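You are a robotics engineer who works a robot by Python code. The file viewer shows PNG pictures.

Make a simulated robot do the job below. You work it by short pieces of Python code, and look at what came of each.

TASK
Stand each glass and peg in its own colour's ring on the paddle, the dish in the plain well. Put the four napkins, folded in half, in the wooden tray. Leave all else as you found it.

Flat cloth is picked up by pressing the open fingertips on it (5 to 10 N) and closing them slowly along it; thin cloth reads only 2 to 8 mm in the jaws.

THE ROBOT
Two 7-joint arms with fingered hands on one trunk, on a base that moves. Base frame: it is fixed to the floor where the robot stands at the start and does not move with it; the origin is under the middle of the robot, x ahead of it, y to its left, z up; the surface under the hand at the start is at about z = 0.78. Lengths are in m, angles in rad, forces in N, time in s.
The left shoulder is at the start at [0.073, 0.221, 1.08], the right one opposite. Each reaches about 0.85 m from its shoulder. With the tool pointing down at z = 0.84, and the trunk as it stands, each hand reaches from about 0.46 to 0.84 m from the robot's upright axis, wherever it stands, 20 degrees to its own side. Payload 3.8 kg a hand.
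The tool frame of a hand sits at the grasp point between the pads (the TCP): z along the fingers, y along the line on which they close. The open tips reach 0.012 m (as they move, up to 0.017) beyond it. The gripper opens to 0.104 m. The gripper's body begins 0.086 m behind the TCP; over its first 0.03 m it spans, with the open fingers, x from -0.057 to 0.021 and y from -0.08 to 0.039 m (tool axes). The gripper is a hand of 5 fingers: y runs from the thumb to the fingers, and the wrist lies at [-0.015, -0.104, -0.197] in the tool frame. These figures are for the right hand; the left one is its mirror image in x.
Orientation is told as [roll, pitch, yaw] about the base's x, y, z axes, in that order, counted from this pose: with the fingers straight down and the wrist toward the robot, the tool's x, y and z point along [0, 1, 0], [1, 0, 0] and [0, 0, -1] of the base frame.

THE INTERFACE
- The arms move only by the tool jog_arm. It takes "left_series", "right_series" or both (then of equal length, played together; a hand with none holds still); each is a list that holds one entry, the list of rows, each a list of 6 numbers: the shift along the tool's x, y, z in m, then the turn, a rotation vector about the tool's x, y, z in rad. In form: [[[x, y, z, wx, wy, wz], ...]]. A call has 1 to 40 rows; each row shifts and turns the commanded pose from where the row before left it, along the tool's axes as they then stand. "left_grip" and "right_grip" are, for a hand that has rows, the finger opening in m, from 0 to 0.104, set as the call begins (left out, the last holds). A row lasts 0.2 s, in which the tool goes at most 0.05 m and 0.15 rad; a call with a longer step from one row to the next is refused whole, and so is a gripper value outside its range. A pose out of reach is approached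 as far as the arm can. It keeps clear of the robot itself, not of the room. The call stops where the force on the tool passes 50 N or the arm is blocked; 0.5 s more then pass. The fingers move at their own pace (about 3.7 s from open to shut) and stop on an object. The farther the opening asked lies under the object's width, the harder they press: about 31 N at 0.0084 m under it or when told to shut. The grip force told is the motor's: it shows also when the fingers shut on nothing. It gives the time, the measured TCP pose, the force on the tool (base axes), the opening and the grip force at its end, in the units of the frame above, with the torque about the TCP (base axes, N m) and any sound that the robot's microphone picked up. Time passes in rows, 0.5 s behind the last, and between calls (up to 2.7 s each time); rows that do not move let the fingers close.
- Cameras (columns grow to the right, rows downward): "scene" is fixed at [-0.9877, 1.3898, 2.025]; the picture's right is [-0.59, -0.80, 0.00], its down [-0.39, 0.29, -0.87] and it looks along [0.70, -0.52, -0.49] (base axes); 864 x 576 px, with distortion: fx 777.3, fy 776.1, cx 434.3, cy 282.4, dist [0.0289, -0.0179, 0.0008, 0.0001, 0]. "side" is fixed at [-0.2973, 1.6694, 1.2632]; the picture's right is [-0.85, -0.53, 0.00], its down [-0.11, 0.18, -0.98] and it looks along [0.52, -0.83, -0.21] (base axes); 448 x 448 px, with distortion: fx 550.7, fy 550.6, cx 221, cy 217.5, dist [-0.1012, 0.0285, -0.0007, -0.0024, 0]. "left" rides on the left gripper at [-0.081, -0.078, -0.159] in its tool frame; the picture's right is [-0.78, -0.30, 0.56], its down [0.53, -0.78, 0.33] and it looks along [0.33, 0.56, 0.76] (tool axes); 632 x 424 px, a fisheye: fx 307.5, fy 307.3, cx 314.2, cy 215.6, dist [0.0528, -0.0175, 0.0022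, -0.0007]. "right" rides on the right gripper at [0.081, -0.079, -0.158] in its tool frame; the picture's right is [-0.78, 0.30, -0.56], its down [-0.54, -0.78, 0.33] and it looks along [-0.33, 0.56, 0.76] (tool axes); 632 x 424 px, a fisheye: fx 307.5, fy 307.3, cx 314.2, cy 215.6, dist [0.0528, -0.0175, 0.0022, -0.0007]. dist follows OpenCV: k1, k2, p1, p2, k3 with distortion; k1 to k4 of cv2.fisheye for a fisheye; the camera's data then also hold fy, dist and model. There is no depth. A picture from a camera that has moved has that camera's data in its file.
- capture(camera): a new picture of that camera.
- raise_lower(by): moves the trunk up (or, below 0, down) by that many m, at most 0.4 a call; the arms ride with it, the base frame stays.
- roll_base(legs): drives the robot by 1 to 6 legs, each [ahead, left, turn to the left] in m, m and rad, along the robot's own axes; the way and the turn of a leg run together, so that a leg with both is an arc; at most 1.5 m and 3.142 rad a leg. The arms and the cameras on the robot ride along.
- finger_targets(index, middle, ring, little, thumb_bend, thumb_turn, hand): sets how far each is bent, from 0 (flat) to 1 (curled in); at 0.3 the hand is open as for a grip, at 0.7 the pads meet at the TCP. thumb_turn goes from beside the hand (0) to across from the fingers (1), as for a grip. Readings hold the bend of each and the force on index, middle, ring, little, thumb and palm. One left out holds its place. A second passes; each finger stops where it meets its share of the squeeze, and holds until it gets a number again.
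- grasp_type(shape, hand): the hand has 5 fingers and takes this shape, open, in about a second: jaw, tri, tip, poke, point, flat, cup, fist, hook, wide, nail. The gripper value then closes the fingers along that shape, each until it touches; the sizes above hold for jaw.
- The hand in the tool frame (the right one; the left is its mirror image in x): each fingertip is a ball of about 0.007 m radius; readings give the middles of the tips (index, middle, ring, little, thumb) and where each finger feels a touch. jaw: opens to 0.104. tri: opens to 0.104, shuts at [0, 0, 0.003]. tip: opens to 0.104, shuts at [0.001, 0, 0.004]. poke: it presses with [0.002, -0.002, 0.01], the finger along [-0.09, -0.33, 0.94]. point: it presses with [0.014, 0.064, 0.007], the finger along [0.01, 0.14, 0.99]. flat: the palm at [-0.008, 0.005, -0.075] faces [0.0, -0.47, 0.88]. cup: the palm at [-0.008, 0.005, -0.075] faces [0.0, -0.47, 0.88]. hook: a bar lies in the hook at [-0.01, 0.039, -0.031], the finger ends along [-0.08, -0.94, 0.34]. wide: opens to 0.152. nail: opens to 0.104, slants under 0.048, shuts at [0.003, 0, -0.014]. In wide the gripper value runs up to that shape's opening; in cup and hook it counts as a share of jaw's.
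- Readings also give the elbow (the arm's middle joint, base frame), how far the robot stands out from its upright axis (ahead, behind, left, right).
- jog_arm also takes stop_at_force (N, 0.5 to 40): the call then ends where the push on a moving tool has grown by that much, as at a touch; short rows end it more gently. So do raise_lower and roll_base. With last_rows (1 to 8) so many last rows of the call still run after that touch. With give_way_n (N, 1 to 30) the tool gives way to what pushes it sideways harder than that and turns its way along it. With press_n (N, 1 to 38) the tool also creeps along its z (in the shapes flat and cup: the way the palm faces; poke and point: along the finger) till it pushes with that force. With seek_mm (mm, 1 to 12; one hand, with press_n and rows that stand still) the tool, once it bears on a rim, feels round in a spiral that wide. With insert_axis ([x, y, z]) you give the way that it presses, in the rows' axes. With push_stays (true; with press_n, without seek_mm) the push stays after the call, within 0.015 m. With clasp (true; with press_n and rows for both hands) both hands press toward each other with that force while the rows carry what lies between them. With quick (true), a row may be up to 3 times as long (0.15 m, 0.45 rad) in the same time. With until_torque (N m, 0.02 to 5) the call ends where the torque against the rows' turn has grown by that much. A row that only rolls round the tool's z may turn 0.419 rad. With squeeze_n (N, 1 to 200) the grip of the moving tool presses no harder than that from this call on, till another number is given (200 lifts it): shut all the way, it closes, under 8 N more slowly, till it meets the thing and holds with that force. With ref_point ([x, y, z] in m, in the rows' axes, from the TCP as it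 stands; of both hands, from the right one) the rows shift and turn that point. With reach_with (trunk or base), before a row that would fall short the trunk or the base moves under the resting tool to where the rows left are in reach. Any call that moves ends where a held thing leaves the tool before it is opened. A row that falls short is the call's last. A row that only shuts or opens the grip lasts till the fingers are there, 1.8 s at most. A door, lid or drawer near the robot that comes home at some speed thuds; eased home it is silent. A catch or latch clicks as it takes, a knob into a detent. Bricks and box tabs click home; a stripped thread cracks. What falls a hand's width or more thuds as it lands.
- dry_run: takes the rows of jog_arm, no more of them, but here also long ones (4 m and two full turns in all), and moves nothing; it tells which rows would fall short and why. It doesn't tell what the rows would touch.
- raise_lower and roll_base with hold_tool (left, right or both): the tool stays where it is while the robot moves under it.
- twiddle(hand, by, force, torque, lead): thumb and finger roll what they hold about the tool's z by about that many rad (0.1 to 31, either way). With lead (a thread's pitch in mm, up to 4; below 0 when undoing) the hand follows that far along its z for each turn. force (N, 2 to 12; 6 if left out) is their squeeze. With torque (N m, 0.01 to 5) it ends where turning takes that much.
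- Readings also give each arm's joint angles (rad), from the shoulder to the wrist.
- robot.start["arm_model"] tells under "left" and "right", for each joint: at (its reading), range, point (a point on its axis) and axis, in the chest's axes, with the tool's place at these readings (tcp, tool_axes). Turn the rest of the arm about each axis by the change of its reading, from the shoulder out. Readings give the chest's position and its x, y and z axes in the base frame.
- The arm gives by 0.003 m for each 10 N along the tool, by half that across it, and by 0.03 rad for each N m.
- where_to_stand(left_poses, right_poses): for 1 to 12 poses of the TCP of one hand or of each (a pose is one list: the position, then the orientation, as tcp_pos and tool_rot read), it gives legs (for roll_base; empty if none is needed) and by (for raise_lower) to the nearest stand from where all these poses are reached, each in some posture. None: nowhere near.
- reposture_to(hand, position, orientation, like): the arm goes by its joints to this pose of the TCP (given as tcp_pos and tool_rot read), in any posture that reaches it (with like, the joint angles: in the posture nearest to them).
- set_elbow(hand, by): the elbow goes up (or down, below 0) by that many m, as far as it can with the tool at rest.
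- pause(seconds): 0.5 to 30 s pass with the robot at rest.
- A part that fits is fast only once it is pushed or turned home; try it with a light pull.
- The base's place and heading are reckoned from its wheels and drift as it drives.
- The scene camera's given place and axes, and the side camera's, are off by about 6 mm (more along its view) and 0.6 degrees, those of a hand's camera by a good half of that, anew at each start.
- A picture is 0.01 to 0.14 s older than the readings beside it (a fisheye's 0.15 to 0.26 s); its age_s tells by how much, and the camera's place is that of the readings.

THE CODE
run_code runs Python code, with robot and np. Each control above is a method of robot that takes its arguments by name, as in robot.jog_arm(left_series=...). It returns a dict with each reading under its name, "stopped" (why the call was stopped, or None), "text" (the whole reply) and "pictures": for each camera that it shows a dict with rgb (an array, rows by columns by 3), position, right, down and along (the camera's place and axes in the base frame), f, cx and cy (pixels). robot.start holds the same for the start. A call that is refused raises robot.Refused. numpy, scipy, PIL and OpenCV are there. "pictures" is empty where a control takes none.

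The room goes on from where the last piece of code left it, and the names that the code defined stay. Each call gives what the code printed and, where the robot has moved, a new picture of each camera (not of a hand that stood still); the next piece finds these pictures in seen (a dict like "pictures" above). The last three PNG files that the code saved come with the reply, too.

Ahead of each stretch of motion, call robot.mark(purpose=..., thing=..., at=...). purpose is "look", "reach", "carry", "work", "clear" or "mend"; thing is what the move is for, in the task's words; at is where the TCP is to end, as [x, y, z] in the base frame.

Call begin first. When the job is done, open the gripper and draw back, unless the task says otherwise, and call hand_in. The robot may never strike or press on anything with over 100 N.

Request:
begin()

```text
The code runs in /workdir/runs/start0.
t: 0.0
left_tcp_pos: [0.4671, 0.3739, 0.9496]
left_tool_rot: [-0.002, -0.009, 0.005]
left_force: [0.0, 0.0, 0.0]
left_torque: [0.0, 0.0, 0.0]
left_grip_width: 0.1038
left_grip_force: 0.1
left_shape: jaw
left_bend: [0.3, 0.3, 0.3, 0.3, 0.3, 0.97]
left_finger forces: [0.0, 0.0, 0.0, 0.0, 0.0, 0.1]
left_fingertips: [[-0.0057, 0.0583, 0.0024], [0.0109, 0.059, 0.0045], [0.0279, 0.0596, -0.0002], [0.0426, 0.0571, -0.0195], [-0.0001, -0.0589, 0.0011]]
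left_joint angles: [0.407, 0.93, 0.356, 2.185, 0.995, -1.737, 0.305]
left_elbow: [0.1311, 0.462, 0.9218]
right_tcp_pos: [0.4907, -0.0798, 0.9886]
right_tool_rot: [0.004, -0.007, 0.003]
right_force: [0.0, 0.0, 0.0]
right_torque: [0.0, 0.0, 0.0]
right_grip_width: 0.1038
right_grip_force: 0.0
right_shape: jaw
right_bend: [0.3, 0.3, 0.3, 0.3, 0.3, 0.97]
right_finger forces: [0.0, 0.1, 0.0, 0.0, 0.0, 0.1]
right_fingertips: [[0.006, 0.058, 0.0029], [-0.011, 0.0591, 0.0036], [-0.0282, 0.0587, 0.0006], [-0.0428, 0.0563, -0.0186], [0.0008, -0.0595, 0.0015]]
right_joint angles: [1.59, 0.684, -1.031, 2.136, -2.152, 1.82, -1.948]
right_elbow: [0.3131, -0.3861, 1.0461]
trunk travel left (down, up): [-0.165, 0.291]
robot x, y, heading: [0.0027, 0.0009, 0.003]
stands out: [0.57, 0.32, 0.54, 0.46]
chest position: [0.034, 0.0, 1.0887]
chest axes: [[0.9755, 0.0, -0.2201], [0.0, 1.0, -0.0001], [0.2201, 0.0001, 0.9755]]
at 0 s; pictures: scene, right, left, side
```

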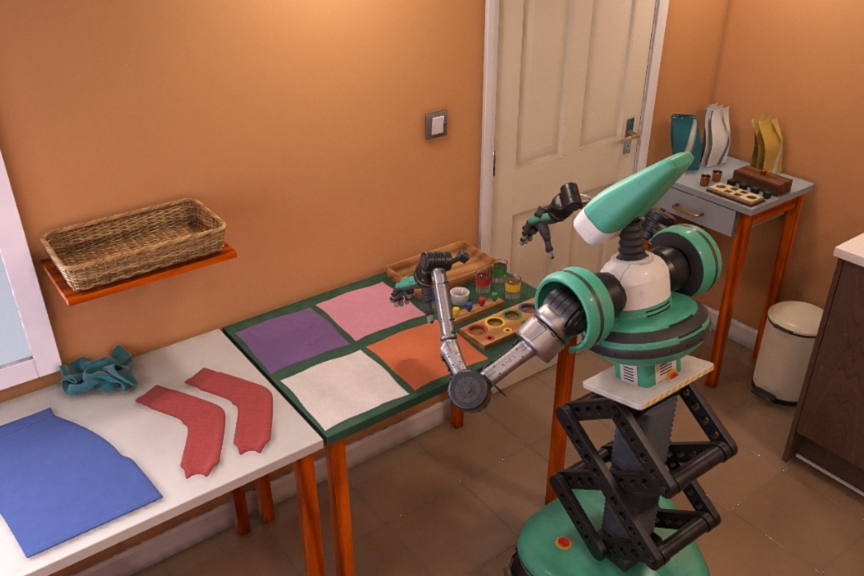

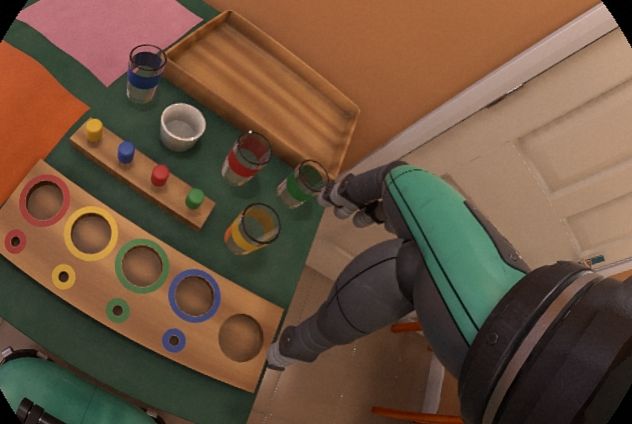

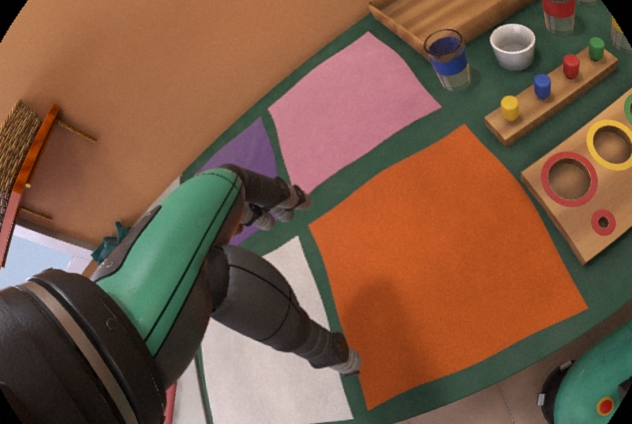

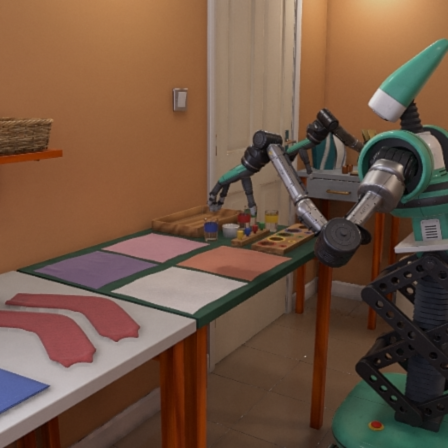

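```python
import cv2, os, json
from PIL import Image
S=robot.start
print(S.keys())
for k,p in S['pictures'].items():
    print(k,{a:(b if a!='rgb' else b.shape) for a,b in p.items()})
print(S['arm_model'])
print(S['text'])
def save(img,name,crop=None,sc=2):
    im=Image.fromarray(img)
    if crop: im=im.crop(crop)
    im=im.resize((int(im.width*sc),int(im.height*sc)),Image.BICUBIC)
    im.save(name)
P0=S['pictures']
save(P0['right']['rgb'],'r0.png',(0,0,400,424),3)
save(P0['left']['rgb'],'l0.png',(180,0,632,424),3)
save(P0['scene']['rgb'],'s0.png',(200,220,600,460),4)
print(os.getcwd())
```

```text
dict_keys(['stopped', 'text', 't', 'left_tcp_pos', 'left_tool_rot', 'left_force', 'left_torque', 'left_grip_width', 'left_grip_force', 'left_shape', 'left_bend', 'left_finger forces', 'left_fingertips', 'left_joint angles', 'left_elbow', 'right_tcp_pos', 'right_tool_rot', 'right_force', 'right_torque', 'right_grip_width', 'right_grip_force', 'right_shape', 'right_bend', 'right_finger forces', 'right_fingertips', 'right_joint angles', 'right_elbow', 'trunk travel left (down, up)', 'robot x, y, heading', 'stands out', 'chest position', 'chest axes', 'pictures', 'arm_model'])
scene {'position': array([-0.9877,  1.3898,  2.025 ]), 'right': array([-0.5947, -0.804 ,  0.    ]), 'down': array([-0.3915,  0.2896, -0.8734]), 'along': array([ 0.7022, -0.5194, -0.4869]), 'f': 777.3, 'cx': 434.3, 'cy': 282.4, 'fy': 776.1, 'dist': array([ 0.0289, -0.0179,  0.0008,  0.0001,  0.    ]), 'model': 'radial', 'age_s': 0.112, 'rgb': (576, 864, 3)}
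right {'position': array([4.1190e-01, 5.0000e-04, 1.1471e+00]), 'right': array([ 0.2945, -0.7778,  0.5553]), 'down': array([-0.7722, -0.536 , -0.3413]), 'along': array([ 0.5631, -0.3282, -0.7584]), 'f': 307.5, 'cx': 314.2, 'cy': 215.6, 'fy': 307.3, 'dist': array([ 0.0528, -0.0175,  0.0022, -0.0007]), 'model': 'fisheye', 'age_s': 0.252, 'rgb': (424, 632, 3)}
left {'position': array([0.3879, 0.2917, 1.1081]), 'right': array([-0.2871, -0.7775, -0.5595]), 'down': array([-0.7767,  0.5307, -0.339 ]), 'along': array([ 0.5605,  0.3373, -0.7563]), 'f': 307.5, 'cx': 314.2, 'cy': 215.6, 'fy': 307.3, 'dist': array([ 0.0528, -0.0175,  0.0022, -0.0007]), 'model': 'fisheye', 'age_s': 0.195, 'rgb': (424, 632, 3)}
side {'position': array([-0.2973,  1.6694,  1.2632]), 'right': array([-0.8455, -0.534 ,  0.    ]), 'down': array([-0.1143,  0.1809, -0.9768]), 'along': array([ 0.5216, -0.8259, -0.214 ]), 'f': 550.7, 'cx': 221.0, 'cy': 217.5, 'fy': 550.6, 'dist': array([-0.1012,  0.0285, -0.0007, -0.0024,  0.    ]), 'model': 'radial', 'age_s': 0.125, 'rgb': (448, 448, 3)}
{'left': {'at': [0.40736, 0.93096, 0.35535, 2.18428, 0.99414, -1.73643, 0.30508], 'range': [[-1.15192, 2.96706], [-0.40143, 2.56563], [-2.56563, 2.56563], [0.03491, 2.51327], [-2.86234, 2.86234], [-2.00713, 2.00713], [-3.00197, 3.00197]], 'point': [[0.0397, 0.152, 0.0002], [0.0397, 0.221, 0.0002], [0.0604, 0.2913, -0.0478], [0.131, 0.4614, -0.1412], [0.1995, 0.4537, -0.0568], [0.3059, 0.3886, 0.1281], [0.3481, 0.3887, 0.0929]], 'axis': [[0.0, -1.0, -0.0001], [0.9181, 0.0, 0.3965], [-0.2367, -0.8023, 0.548], [0.6176, -0.5597, -0.5526], [-0.477, 0.2921, -0.8289], [-0.1875, -0.9553, -0.2287], [-0.7683, -0.0024, 0.6401]], 'slides': [False, False, False, False, False, False, False], 'tcp': [0.4527, 0.3739, -0.0401], 'tool_axes': [[-0.0049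, 1.0, -0.0021], [0.9735, 0.0053, 0.2284], [0.2284, -0.001, -0.9736]]}, 'right': {'at': [1.58982, 0.68417, -1.03079, 2.13681, -2.15217, 1.82125, -1.94709], 'range': [[-1.15192, 2.96706], [-0.40143, 2.56563], [-2.56563, 2.56563], [0.03491, 2.51327], [-2.86234, 2.86234], [-2.00713, 2.00713], [-3.00197, 3.00197]], 'point': [[0.0397, -0.1522, 0.0002], [0.0397, -0.2212, 0.0002], [0.1075, -0.2765, 0.0015], [0.2817, -0.3861, 0.0201], [0.313, -0.2969, 0.0744], [0.3205, -0.0962, 0.1713], [0.3627, -0.0959, 0.1361]], 'axis': [[0.0, -1.0, -0.0001], [0.0193, 0.0001, -0.9998], [0.7748, -0.632, 0.0149], [-0.3414, -0.3985, 0.8513], [0.0336, 0.8999, 0.4347], [-0.5974, 0.3668, -0.7131], [0.7679, 0.0054, -0.6406]], 'slides': [False, False, False, False, False, False, False], 'tcp': [0.467, -0.08, 0.0031], 'tool_axes': [[-0.0046, 1.0, 0.0029], [0.9737, 0.0039, 0.2278], [0.2278, 0.0038, -0.9737]]}}
t: 0.0
left_tcp_pos: [0.4671, 0.3739, 0.9496]
left_tool_rot: [-0.002, -0.009, 0.005]
left_force: [0.0, 0.0, 0.0]
left_torque: [0.0, 0.0, 0.0]
left_grip_width: 0.1038
left_grip_force: 0.1
left_shape: jaw
left_bend: [0.3, 0.3, 0.3, 0.3, 0.3, 0.97]
left_finger forces: [0.0, 0.0, 0.0, 0.0, 0.0, 0.1]
left_fingertips: [[-0.0057, 0.0583, 0.0024], [0.0109, 0.059, 0.0045], [0.0279, 0.0596, -0.0002], [0.0426, 0.0571, -0.0195], [-0.0001, -0.0589, 0.0011]]
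left_joint angles: [0.407, 0.93, 0.356, 2.185, 0.995, -1.737, 0.305]
left_elbow: [0.1311, 0.462, 0.9218]
right_tcp_pos: [0.4907, -0.0798, 0.9886]
right_tool_rot: [0.004, -0.007, 0.003]
right_force: [0.0, 0.0, 0.0]
right_torque: [0.0, 0.0, 0.0]
right_grip_width: 0.1038
right_grip_force: 0.0
right_shape: jaw
right_bend: [0.3, 0.3, 0.3, 0.3, 0.3, 0.97]
right_finger forces: [0.0, 0.1, 0.0, 0.0, 0.0, 0.1]
right_fingertips: [[0.006, 0.058, 0.0029], [-0.011, 0.0591, 0.0036], [-0.0282, 0.0587, 0.0006], [-0.0428, 0.0563, -0.0186], [0.0008, -0.0595, 0.0015]]
right_joint angles: [1.59, 0.684, -1.031, 2.136, -2.152, 1.82, -1.948]
right_elbow: [0.3131, -0.3861, 1.0461]
trunk travel left (down, up): [-0.165, 0.291]
robot x, y, heading: [0.0027, 0.0009, 0.003]
stands out: [0.57, 0.32, 0.54, 0.46]
chest position: [0.034, 0.0, 1.0887]
chest axes: [[0.9755, 0.0, -0.2201], [0.0, 1.0, -0.0001], [0.2201, 0.0001, 0.9755]]
/workdir/runs/start0
at 0 s; pictures: r0.png, l0.png, s0.png
```

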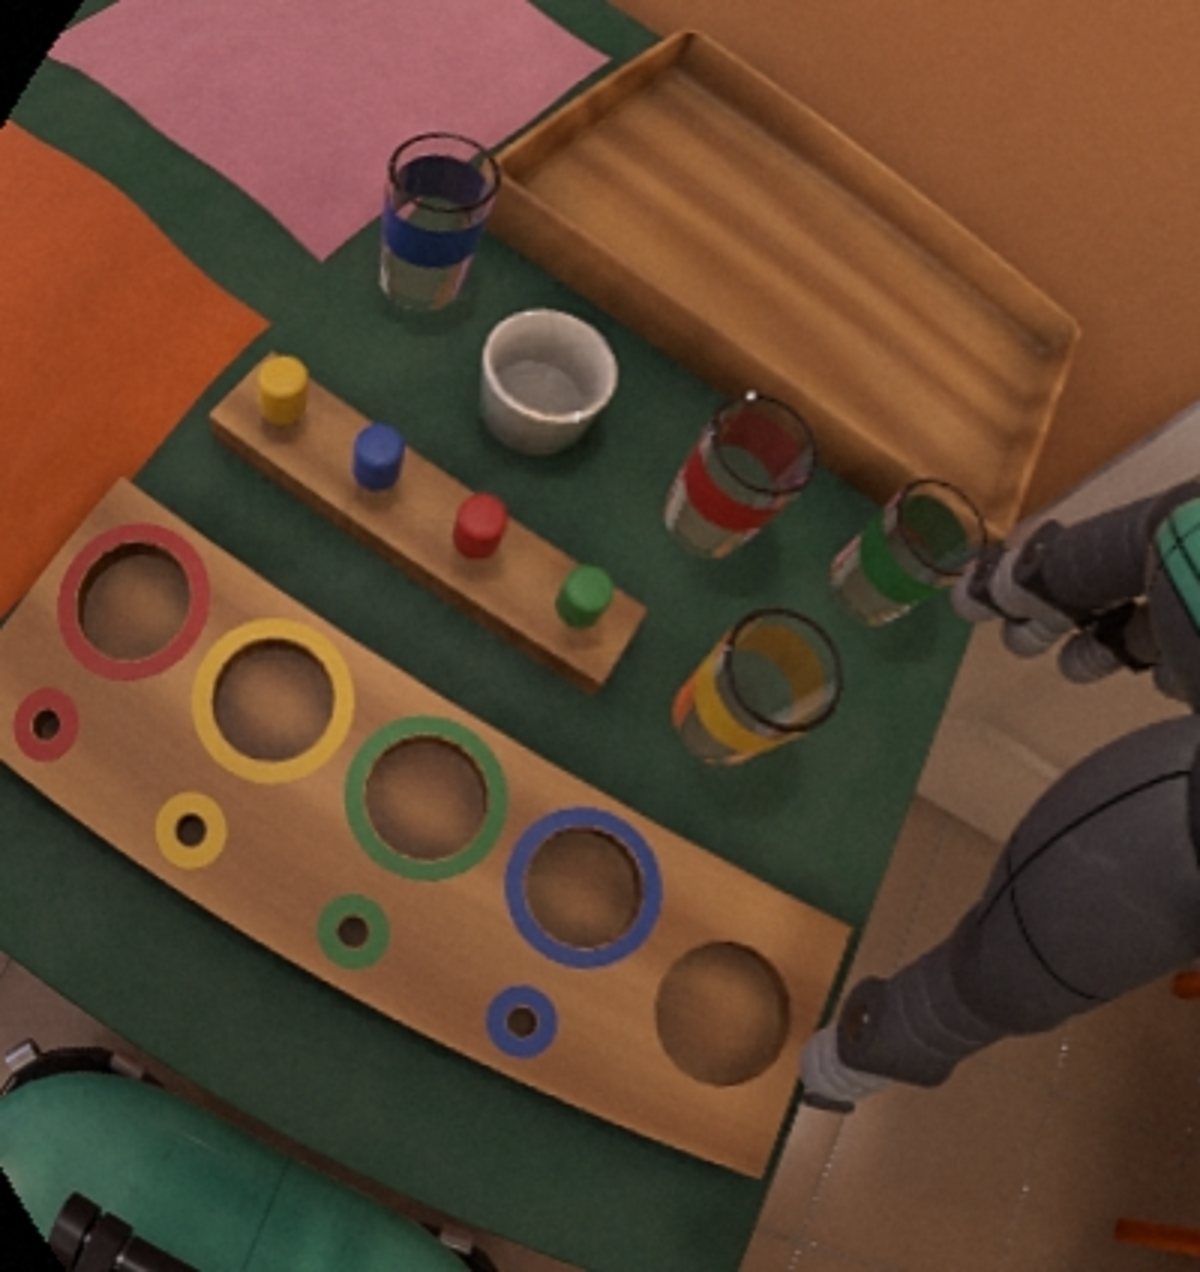

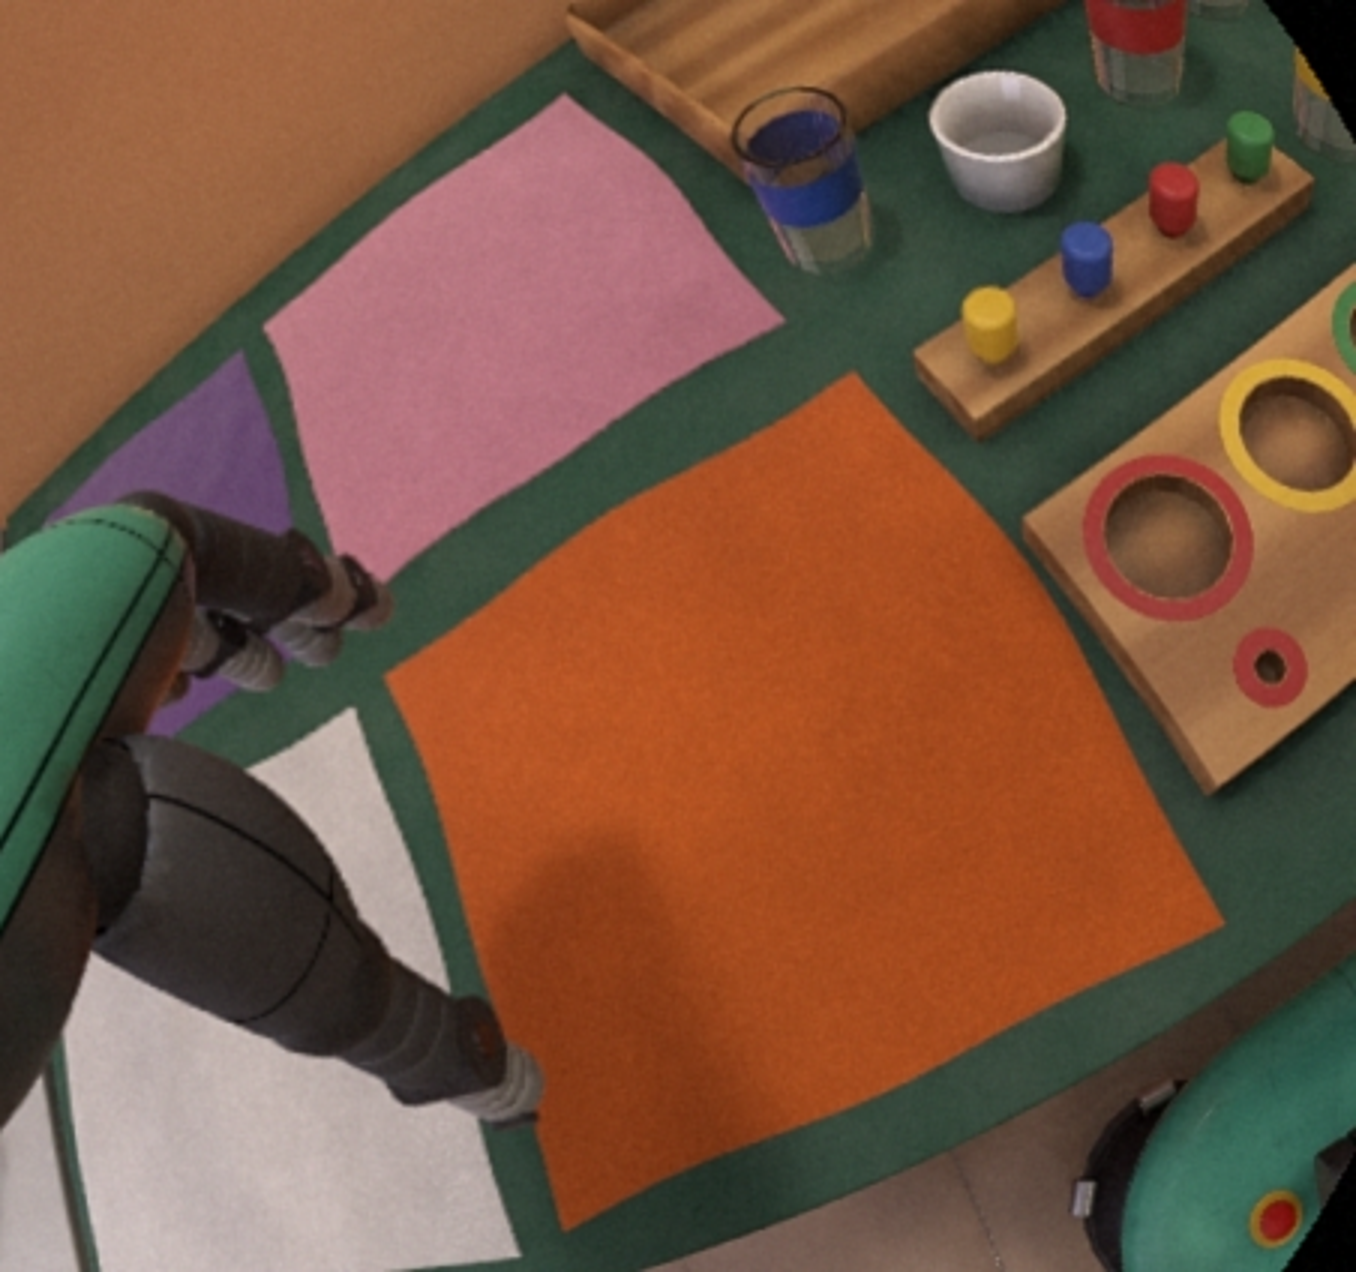

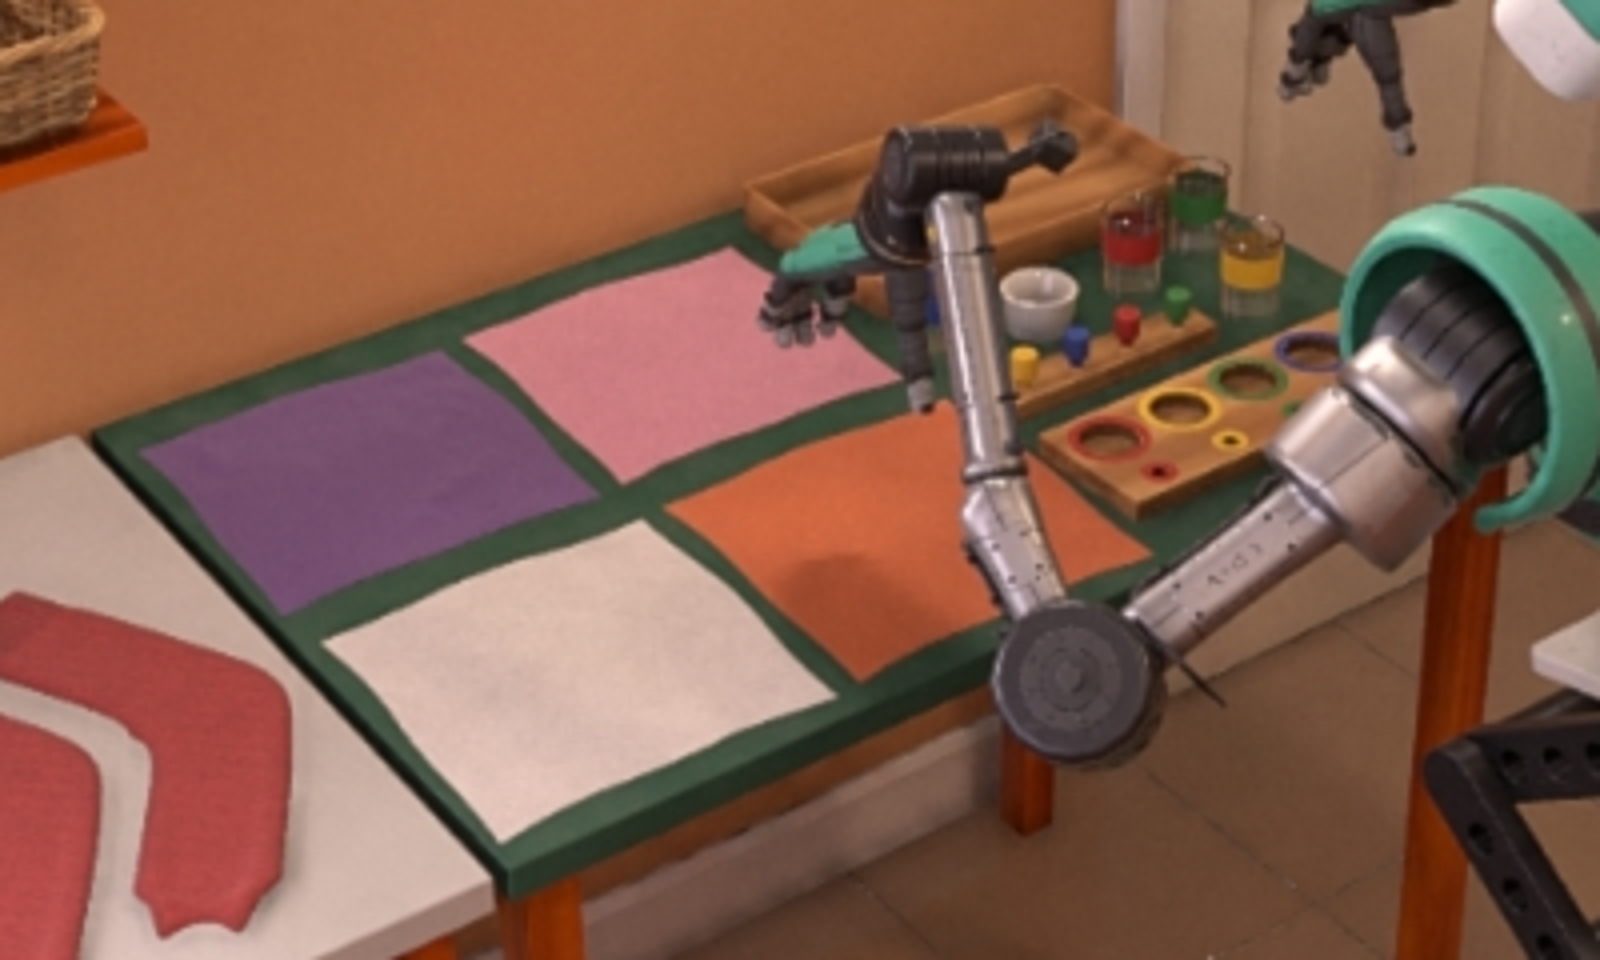

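```python
from scipy.spatial.transform import Rotation as Rot
from scipy.optimize import least_squares
np.set_printoptions(precision=4,suppress=True,linewidth=170)
def camR(p):
    M=np.array([p['right'],p['down'],p['along']],float)
    U,_,V=np.linalg.svd(M); return U@V
def proj(p,X):
    X=np.asarray(X,float); sh=X.shape[:-1]; X=X.reshape(-1,3)
    c=(X-p['position'])@camR(p).T
    d=p['dist']
    if p['model']=='fisheye':
        r=np.hypot(c[:,0],c[:,1])+1e-12; th=np.arctan2(r,c[:,2])
        td=th*(1+d[0]*th**2+d[1]*th**4+d[2]*th**6+d[3]*th**8)
        u=td*c[:,0]/r; v=td*c[:,1]/r
    else:
        x=c[:,0]/c[:,2]; y=c[:,1]/c[:,2]; r2=x*x+y*y
        k=1+d[0]*r2+d[1]*r2**2+d[4]*r2**3
        u=x*k+2*d[2]*x*y+d[3]*(r2+2*x*x); v=y*k+d[2]*(r2+2*y*y)+2*d[3]*x*y
    return np.stack([p['f']*u+p['cx'],p['fy']*v+p['cy']],-1).reshape(sh+(2,))
def ray(p,uv):
    uv=np.asarray(uv,float); sh=uv.shape[:-1]; uv=uv.reshape(-1,2)
    u=(uv[:,0]-p['cx'])/p['f']; v=(uv[:,1]-p['cy'])/p['fy']; d=p['dist']
    if p['model']=='fisheye':
        td=np.hypot(u,v)+1e-12; th=td.copy()
        for i in range(20):
            th=td/(1+d[0]*th**2+d[1]*th**4+d[2]*th**6+d[3]*th**8)
        c=np.stack([np.sin(th)*u/td,np.sin(th)*v/td,np.cos(th)],-1)
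    else:
        x=u.copy();y=v.copy()
        for i in range(20):
            r2=x*x+y*y;k=1+d[0]*r2+d[1]*r2**2+d[4]*r2**3
            x,y=(u-2*d[2]*x*y-d[3]*(r2+2*x*x))/k,(v-d[2]*(r2+2*y*y)-2*d[3]*x*y)/k
        c=np.stack([x,y,np.ones_like(x)],-1); c/=np.linalg.norm(c,axis=1)[:,None]
    return (c@camR(p)).reshape(sh+(3,))
def onz(p,uv,z):
    r=ray(p,uv); t=(z-p['position'][2])/r[...,2]
    return p['position']+r*t[...,None]
def tri(obs):
    A=np.zeros((3,3));b=np.zeros(3)
    for p,uv in obs:
        r=ray(p,uv);M=np.eye(3)-np.outer(r,r);A+=M;b+=M@p['position']
    X=np.linalg.solve(A,b)
    return X,[np.round(proj(p,X)-np.array(uv),1) for p,uv in obs]
def top(p,z,xr,yr,res=0.001,grid=0.05,name=None):
    xs=np.arange(xr[1],xr[0],-res); ys=np.arange(yr[1],yr[0],-res)
    Y,X=np.meshgrid(ys,xs); W=np.stack([X,Y,np.full_like(X,z)],-1)
    uv=proj(p,W).astype(np.float32)
    im=cv2.remap(p['rgb'],uv[...,0],uv[...,1],cv2.INTER_CUBIC)
    if grid:
        im=im.copy(); ov=im.copy()
        for x in np.arange(np.ceil(xr[0]/grid)*grid,xr[1],grid):
            r=int(round((xr[1]-x)/res)); cv2.line(ov,(0,r),(im.shape[1],r),(255,255,255),1); cv2.putText(im,'%.2f'%x,(2,r-2),0,0.45,(255,255,0),1)
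        for y in np.arange(np.ceil(yr[0]/grid)*grid,yr[1],grid):
            c=int(round((yr[1]-y)/res)); cv2.line(ov,(c,0),(c,im.shape[0]),(255,255,255),1); cv2.putText(im,'%.2f'%y,(c+2,12),0,0.45,(255,255,0),1)
        im=cv2.addWeighted(im,0.7,ov,0.3,0)
    if name: Image.fromarray(im).save(name)
    return im
for k in ['right','left','scene']:
    top(P0[k],0.78,(0.2,0.95),(-0.25,0.85),0.0008,name='t_%s.png'%k)
R0=P0['right'];L0=P0['left'];C0=P0['scene'];D0=P0['side']
def r_(x,y):return ((x+.5)/3-.5,(y+.5)/3-.5)
def l_(x,y):return (180+(x+.5)/3-.5,(y+.5)/3-.5)
def s_(x,y):return (200+(x+.5)/4-.5,220+(y+.5)/4-.5)
pts={'pinkNR':(r_(322,262),l_(786,321)),'orangeFR':(r_(271,324),l_(855,371)),'pinkFR':(r_(611,59),l_(565,93)),
'redring':(r_(133,602),l_(1168,537)),'redsm':(r_(46,724),l_(1270,667)),'padFL':(r_(124,479),l_(1024,519)),
'ypeg':(r_(283,375),l_(990,309)),'bpeg':(r_(379,444),l_(1087,243)),'rpeg':(r_(481,515),l_(1174,183)),'gpeg':(r_(586,586),l_(1250,131)),
'bglass':(r_(444,172),l_(790,126)),'dish':(r_(549,365),l_(998,112)),'trayFL':(r_(688,32),l_(567,10)),'barNL':(r_(210,413),l_(979,417))}
for k,(a,b) in pts.items(): print(k,*tri([(R0,a),(L0,b)]))
```

```text
pinkNR [0.6632 0.2089 0.7793] [array([-0.4,  0.7]), array([-0.6, -0.6])]
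orangeFR [0.6196 0.2016 0.7797] [array([-0.4,  0.9]), array([-0.7, -0.8])]
pinkFR [0.912  0.202  0.7857] [array([-0.2,  0.4]), array([-0.3, -0.3])]
redring [0.4817 0.1549 0.7922] [array([-0.6,  1.1]), array([-0.9, -1. ])]
redsm [0.4255 0.1544 0.7928] [array([-0.7,  1.4]), array([-1. , -1.3])]
padFL [0.5178 0.1929 0.792 ] [array([-0.5,  1.1]), array([-0.8, -1. ])]
ypeg [0.5797 0.1575 0.8218] [array([-0.7,  1.4]), array([-1.1, -1.3])]
bpeg [0.5795 0.1076 0.8215] [array([-0.7,  1.4]), array([-1.1, -1.2])]
rpeg [0.5788 0.0578 0.822 ] [array([-0.7,  1.5]), array([-1.1, -1.2])]
gpeg [0.5782 0.0086 0.8223] [array([-0.8,  1.6]), array([-1.2, -1.3])]
bglass [0.6872 0.1654 0.8514] [array([-0.4,  0.8]), array([-0.6, -0.7])]
dish [0.6612 0.0779 0.8168] [array([-0.2,  0.4]), array([-0.3, -0.4])]
trayFL [0.9302 0.169  0.8233] [array([-0.2,  0.4]), array([-0.3, -0.3])]
barNL [0.5596 0.1817 0.7968] [array([-0.7,  1.3]), array([-1.1, -1.2])]
at 0 s; pictures: t_right.png, t_left.png, t_scene.png
```

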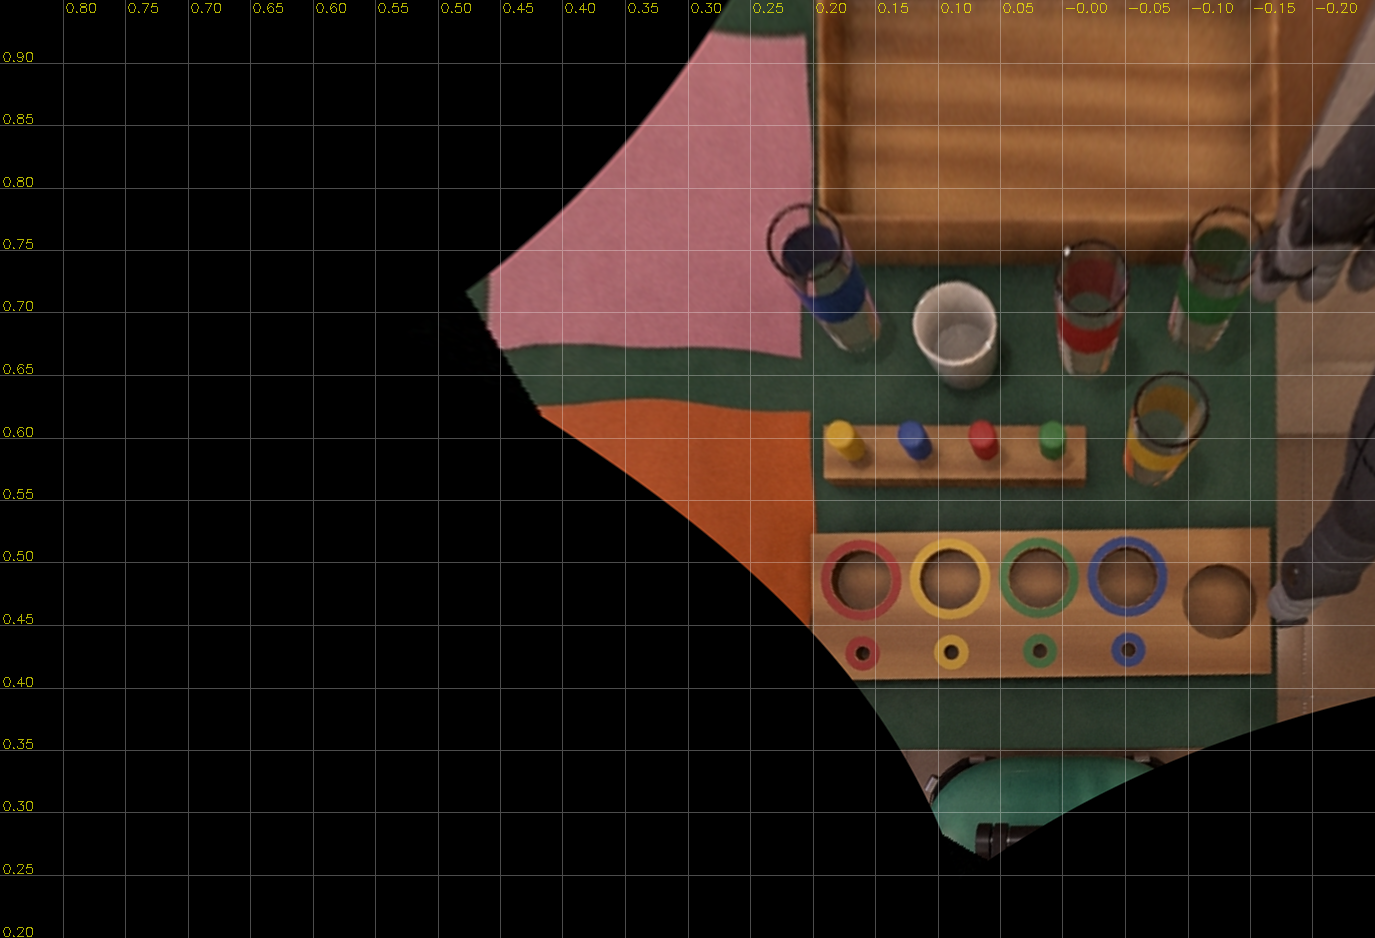

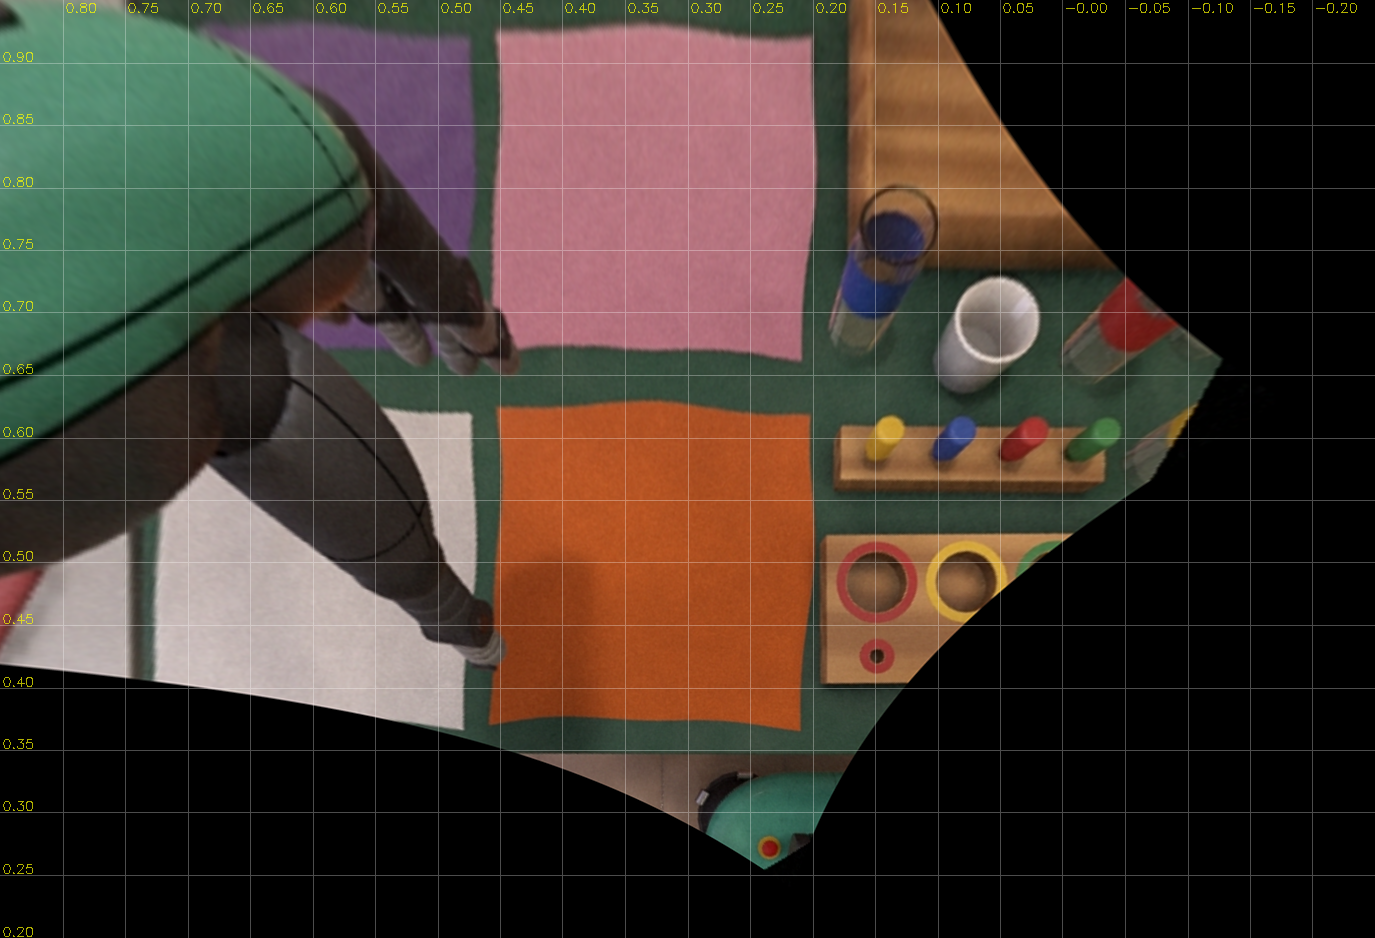

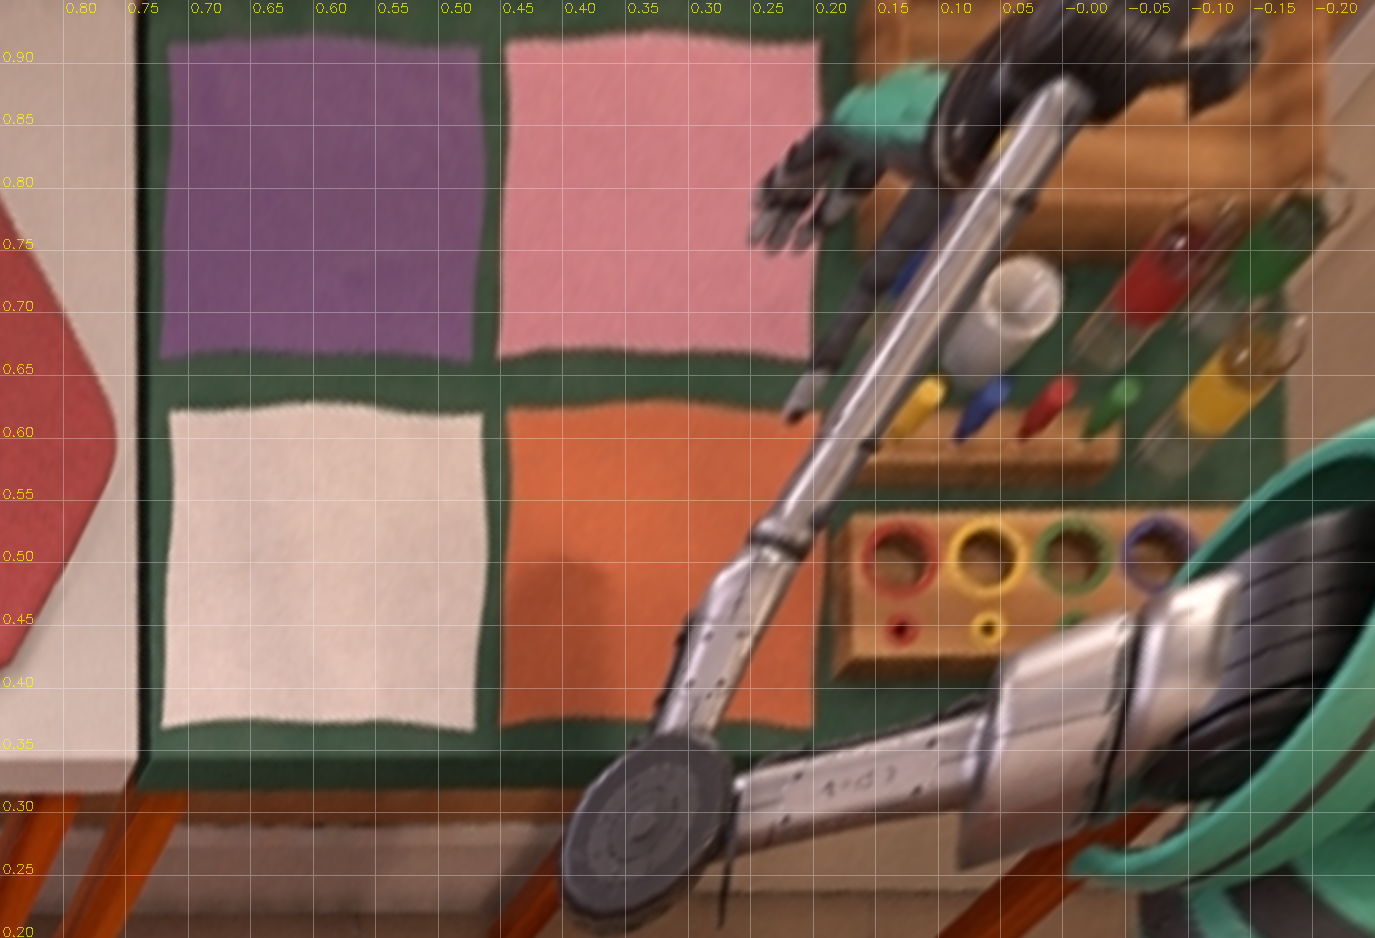

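```python
def cap(cam,n=1):
    acc=None
    for i in range(n):
        r=robot.capture(camera=cam); p=r['pictures'][cam]
        acc=p['rgb'].astype(float) if acc is None else acc+p['rgb']
    q=dict(p); q['rgb']=np.clip(acc/n+.5,0,255).astype(np.uint8); q['t']=r.get('t'); return q
R1=cap('right',4);L1=cap('left',4);C1=cap('scene',4);D1=cap('side',4)
print(R1['t'],D1['t'],R1['position'],R0['position'])
def crop(p,box,sc,g=1.0):
    im=Image.fromarray(p['rgb']).crop(box); im=im.resize((int(im.width*sc),int(im.height*sc)),Image.LANCZOS)
    a=np.array(im)
    if g!=1: a=(255*(a/255.)**g).astype(np.uint8)
    return a
Image.fromarray(crop(C1,(420,235,560,355),10,0.8)).save('a.png')
Image.fromarray(crop(D1,(145,195,325,265),8,0.8)).save('b.png')
Image.fromarray(crop(L1,(410,0,632,150),6,0.8)).save('c.png')
```

```text
None None [0.4119 0.0005 1.1471] [0.4119 0.0005 1.1471]
at 0 s; pictures: a.png, b.png, c.png
```

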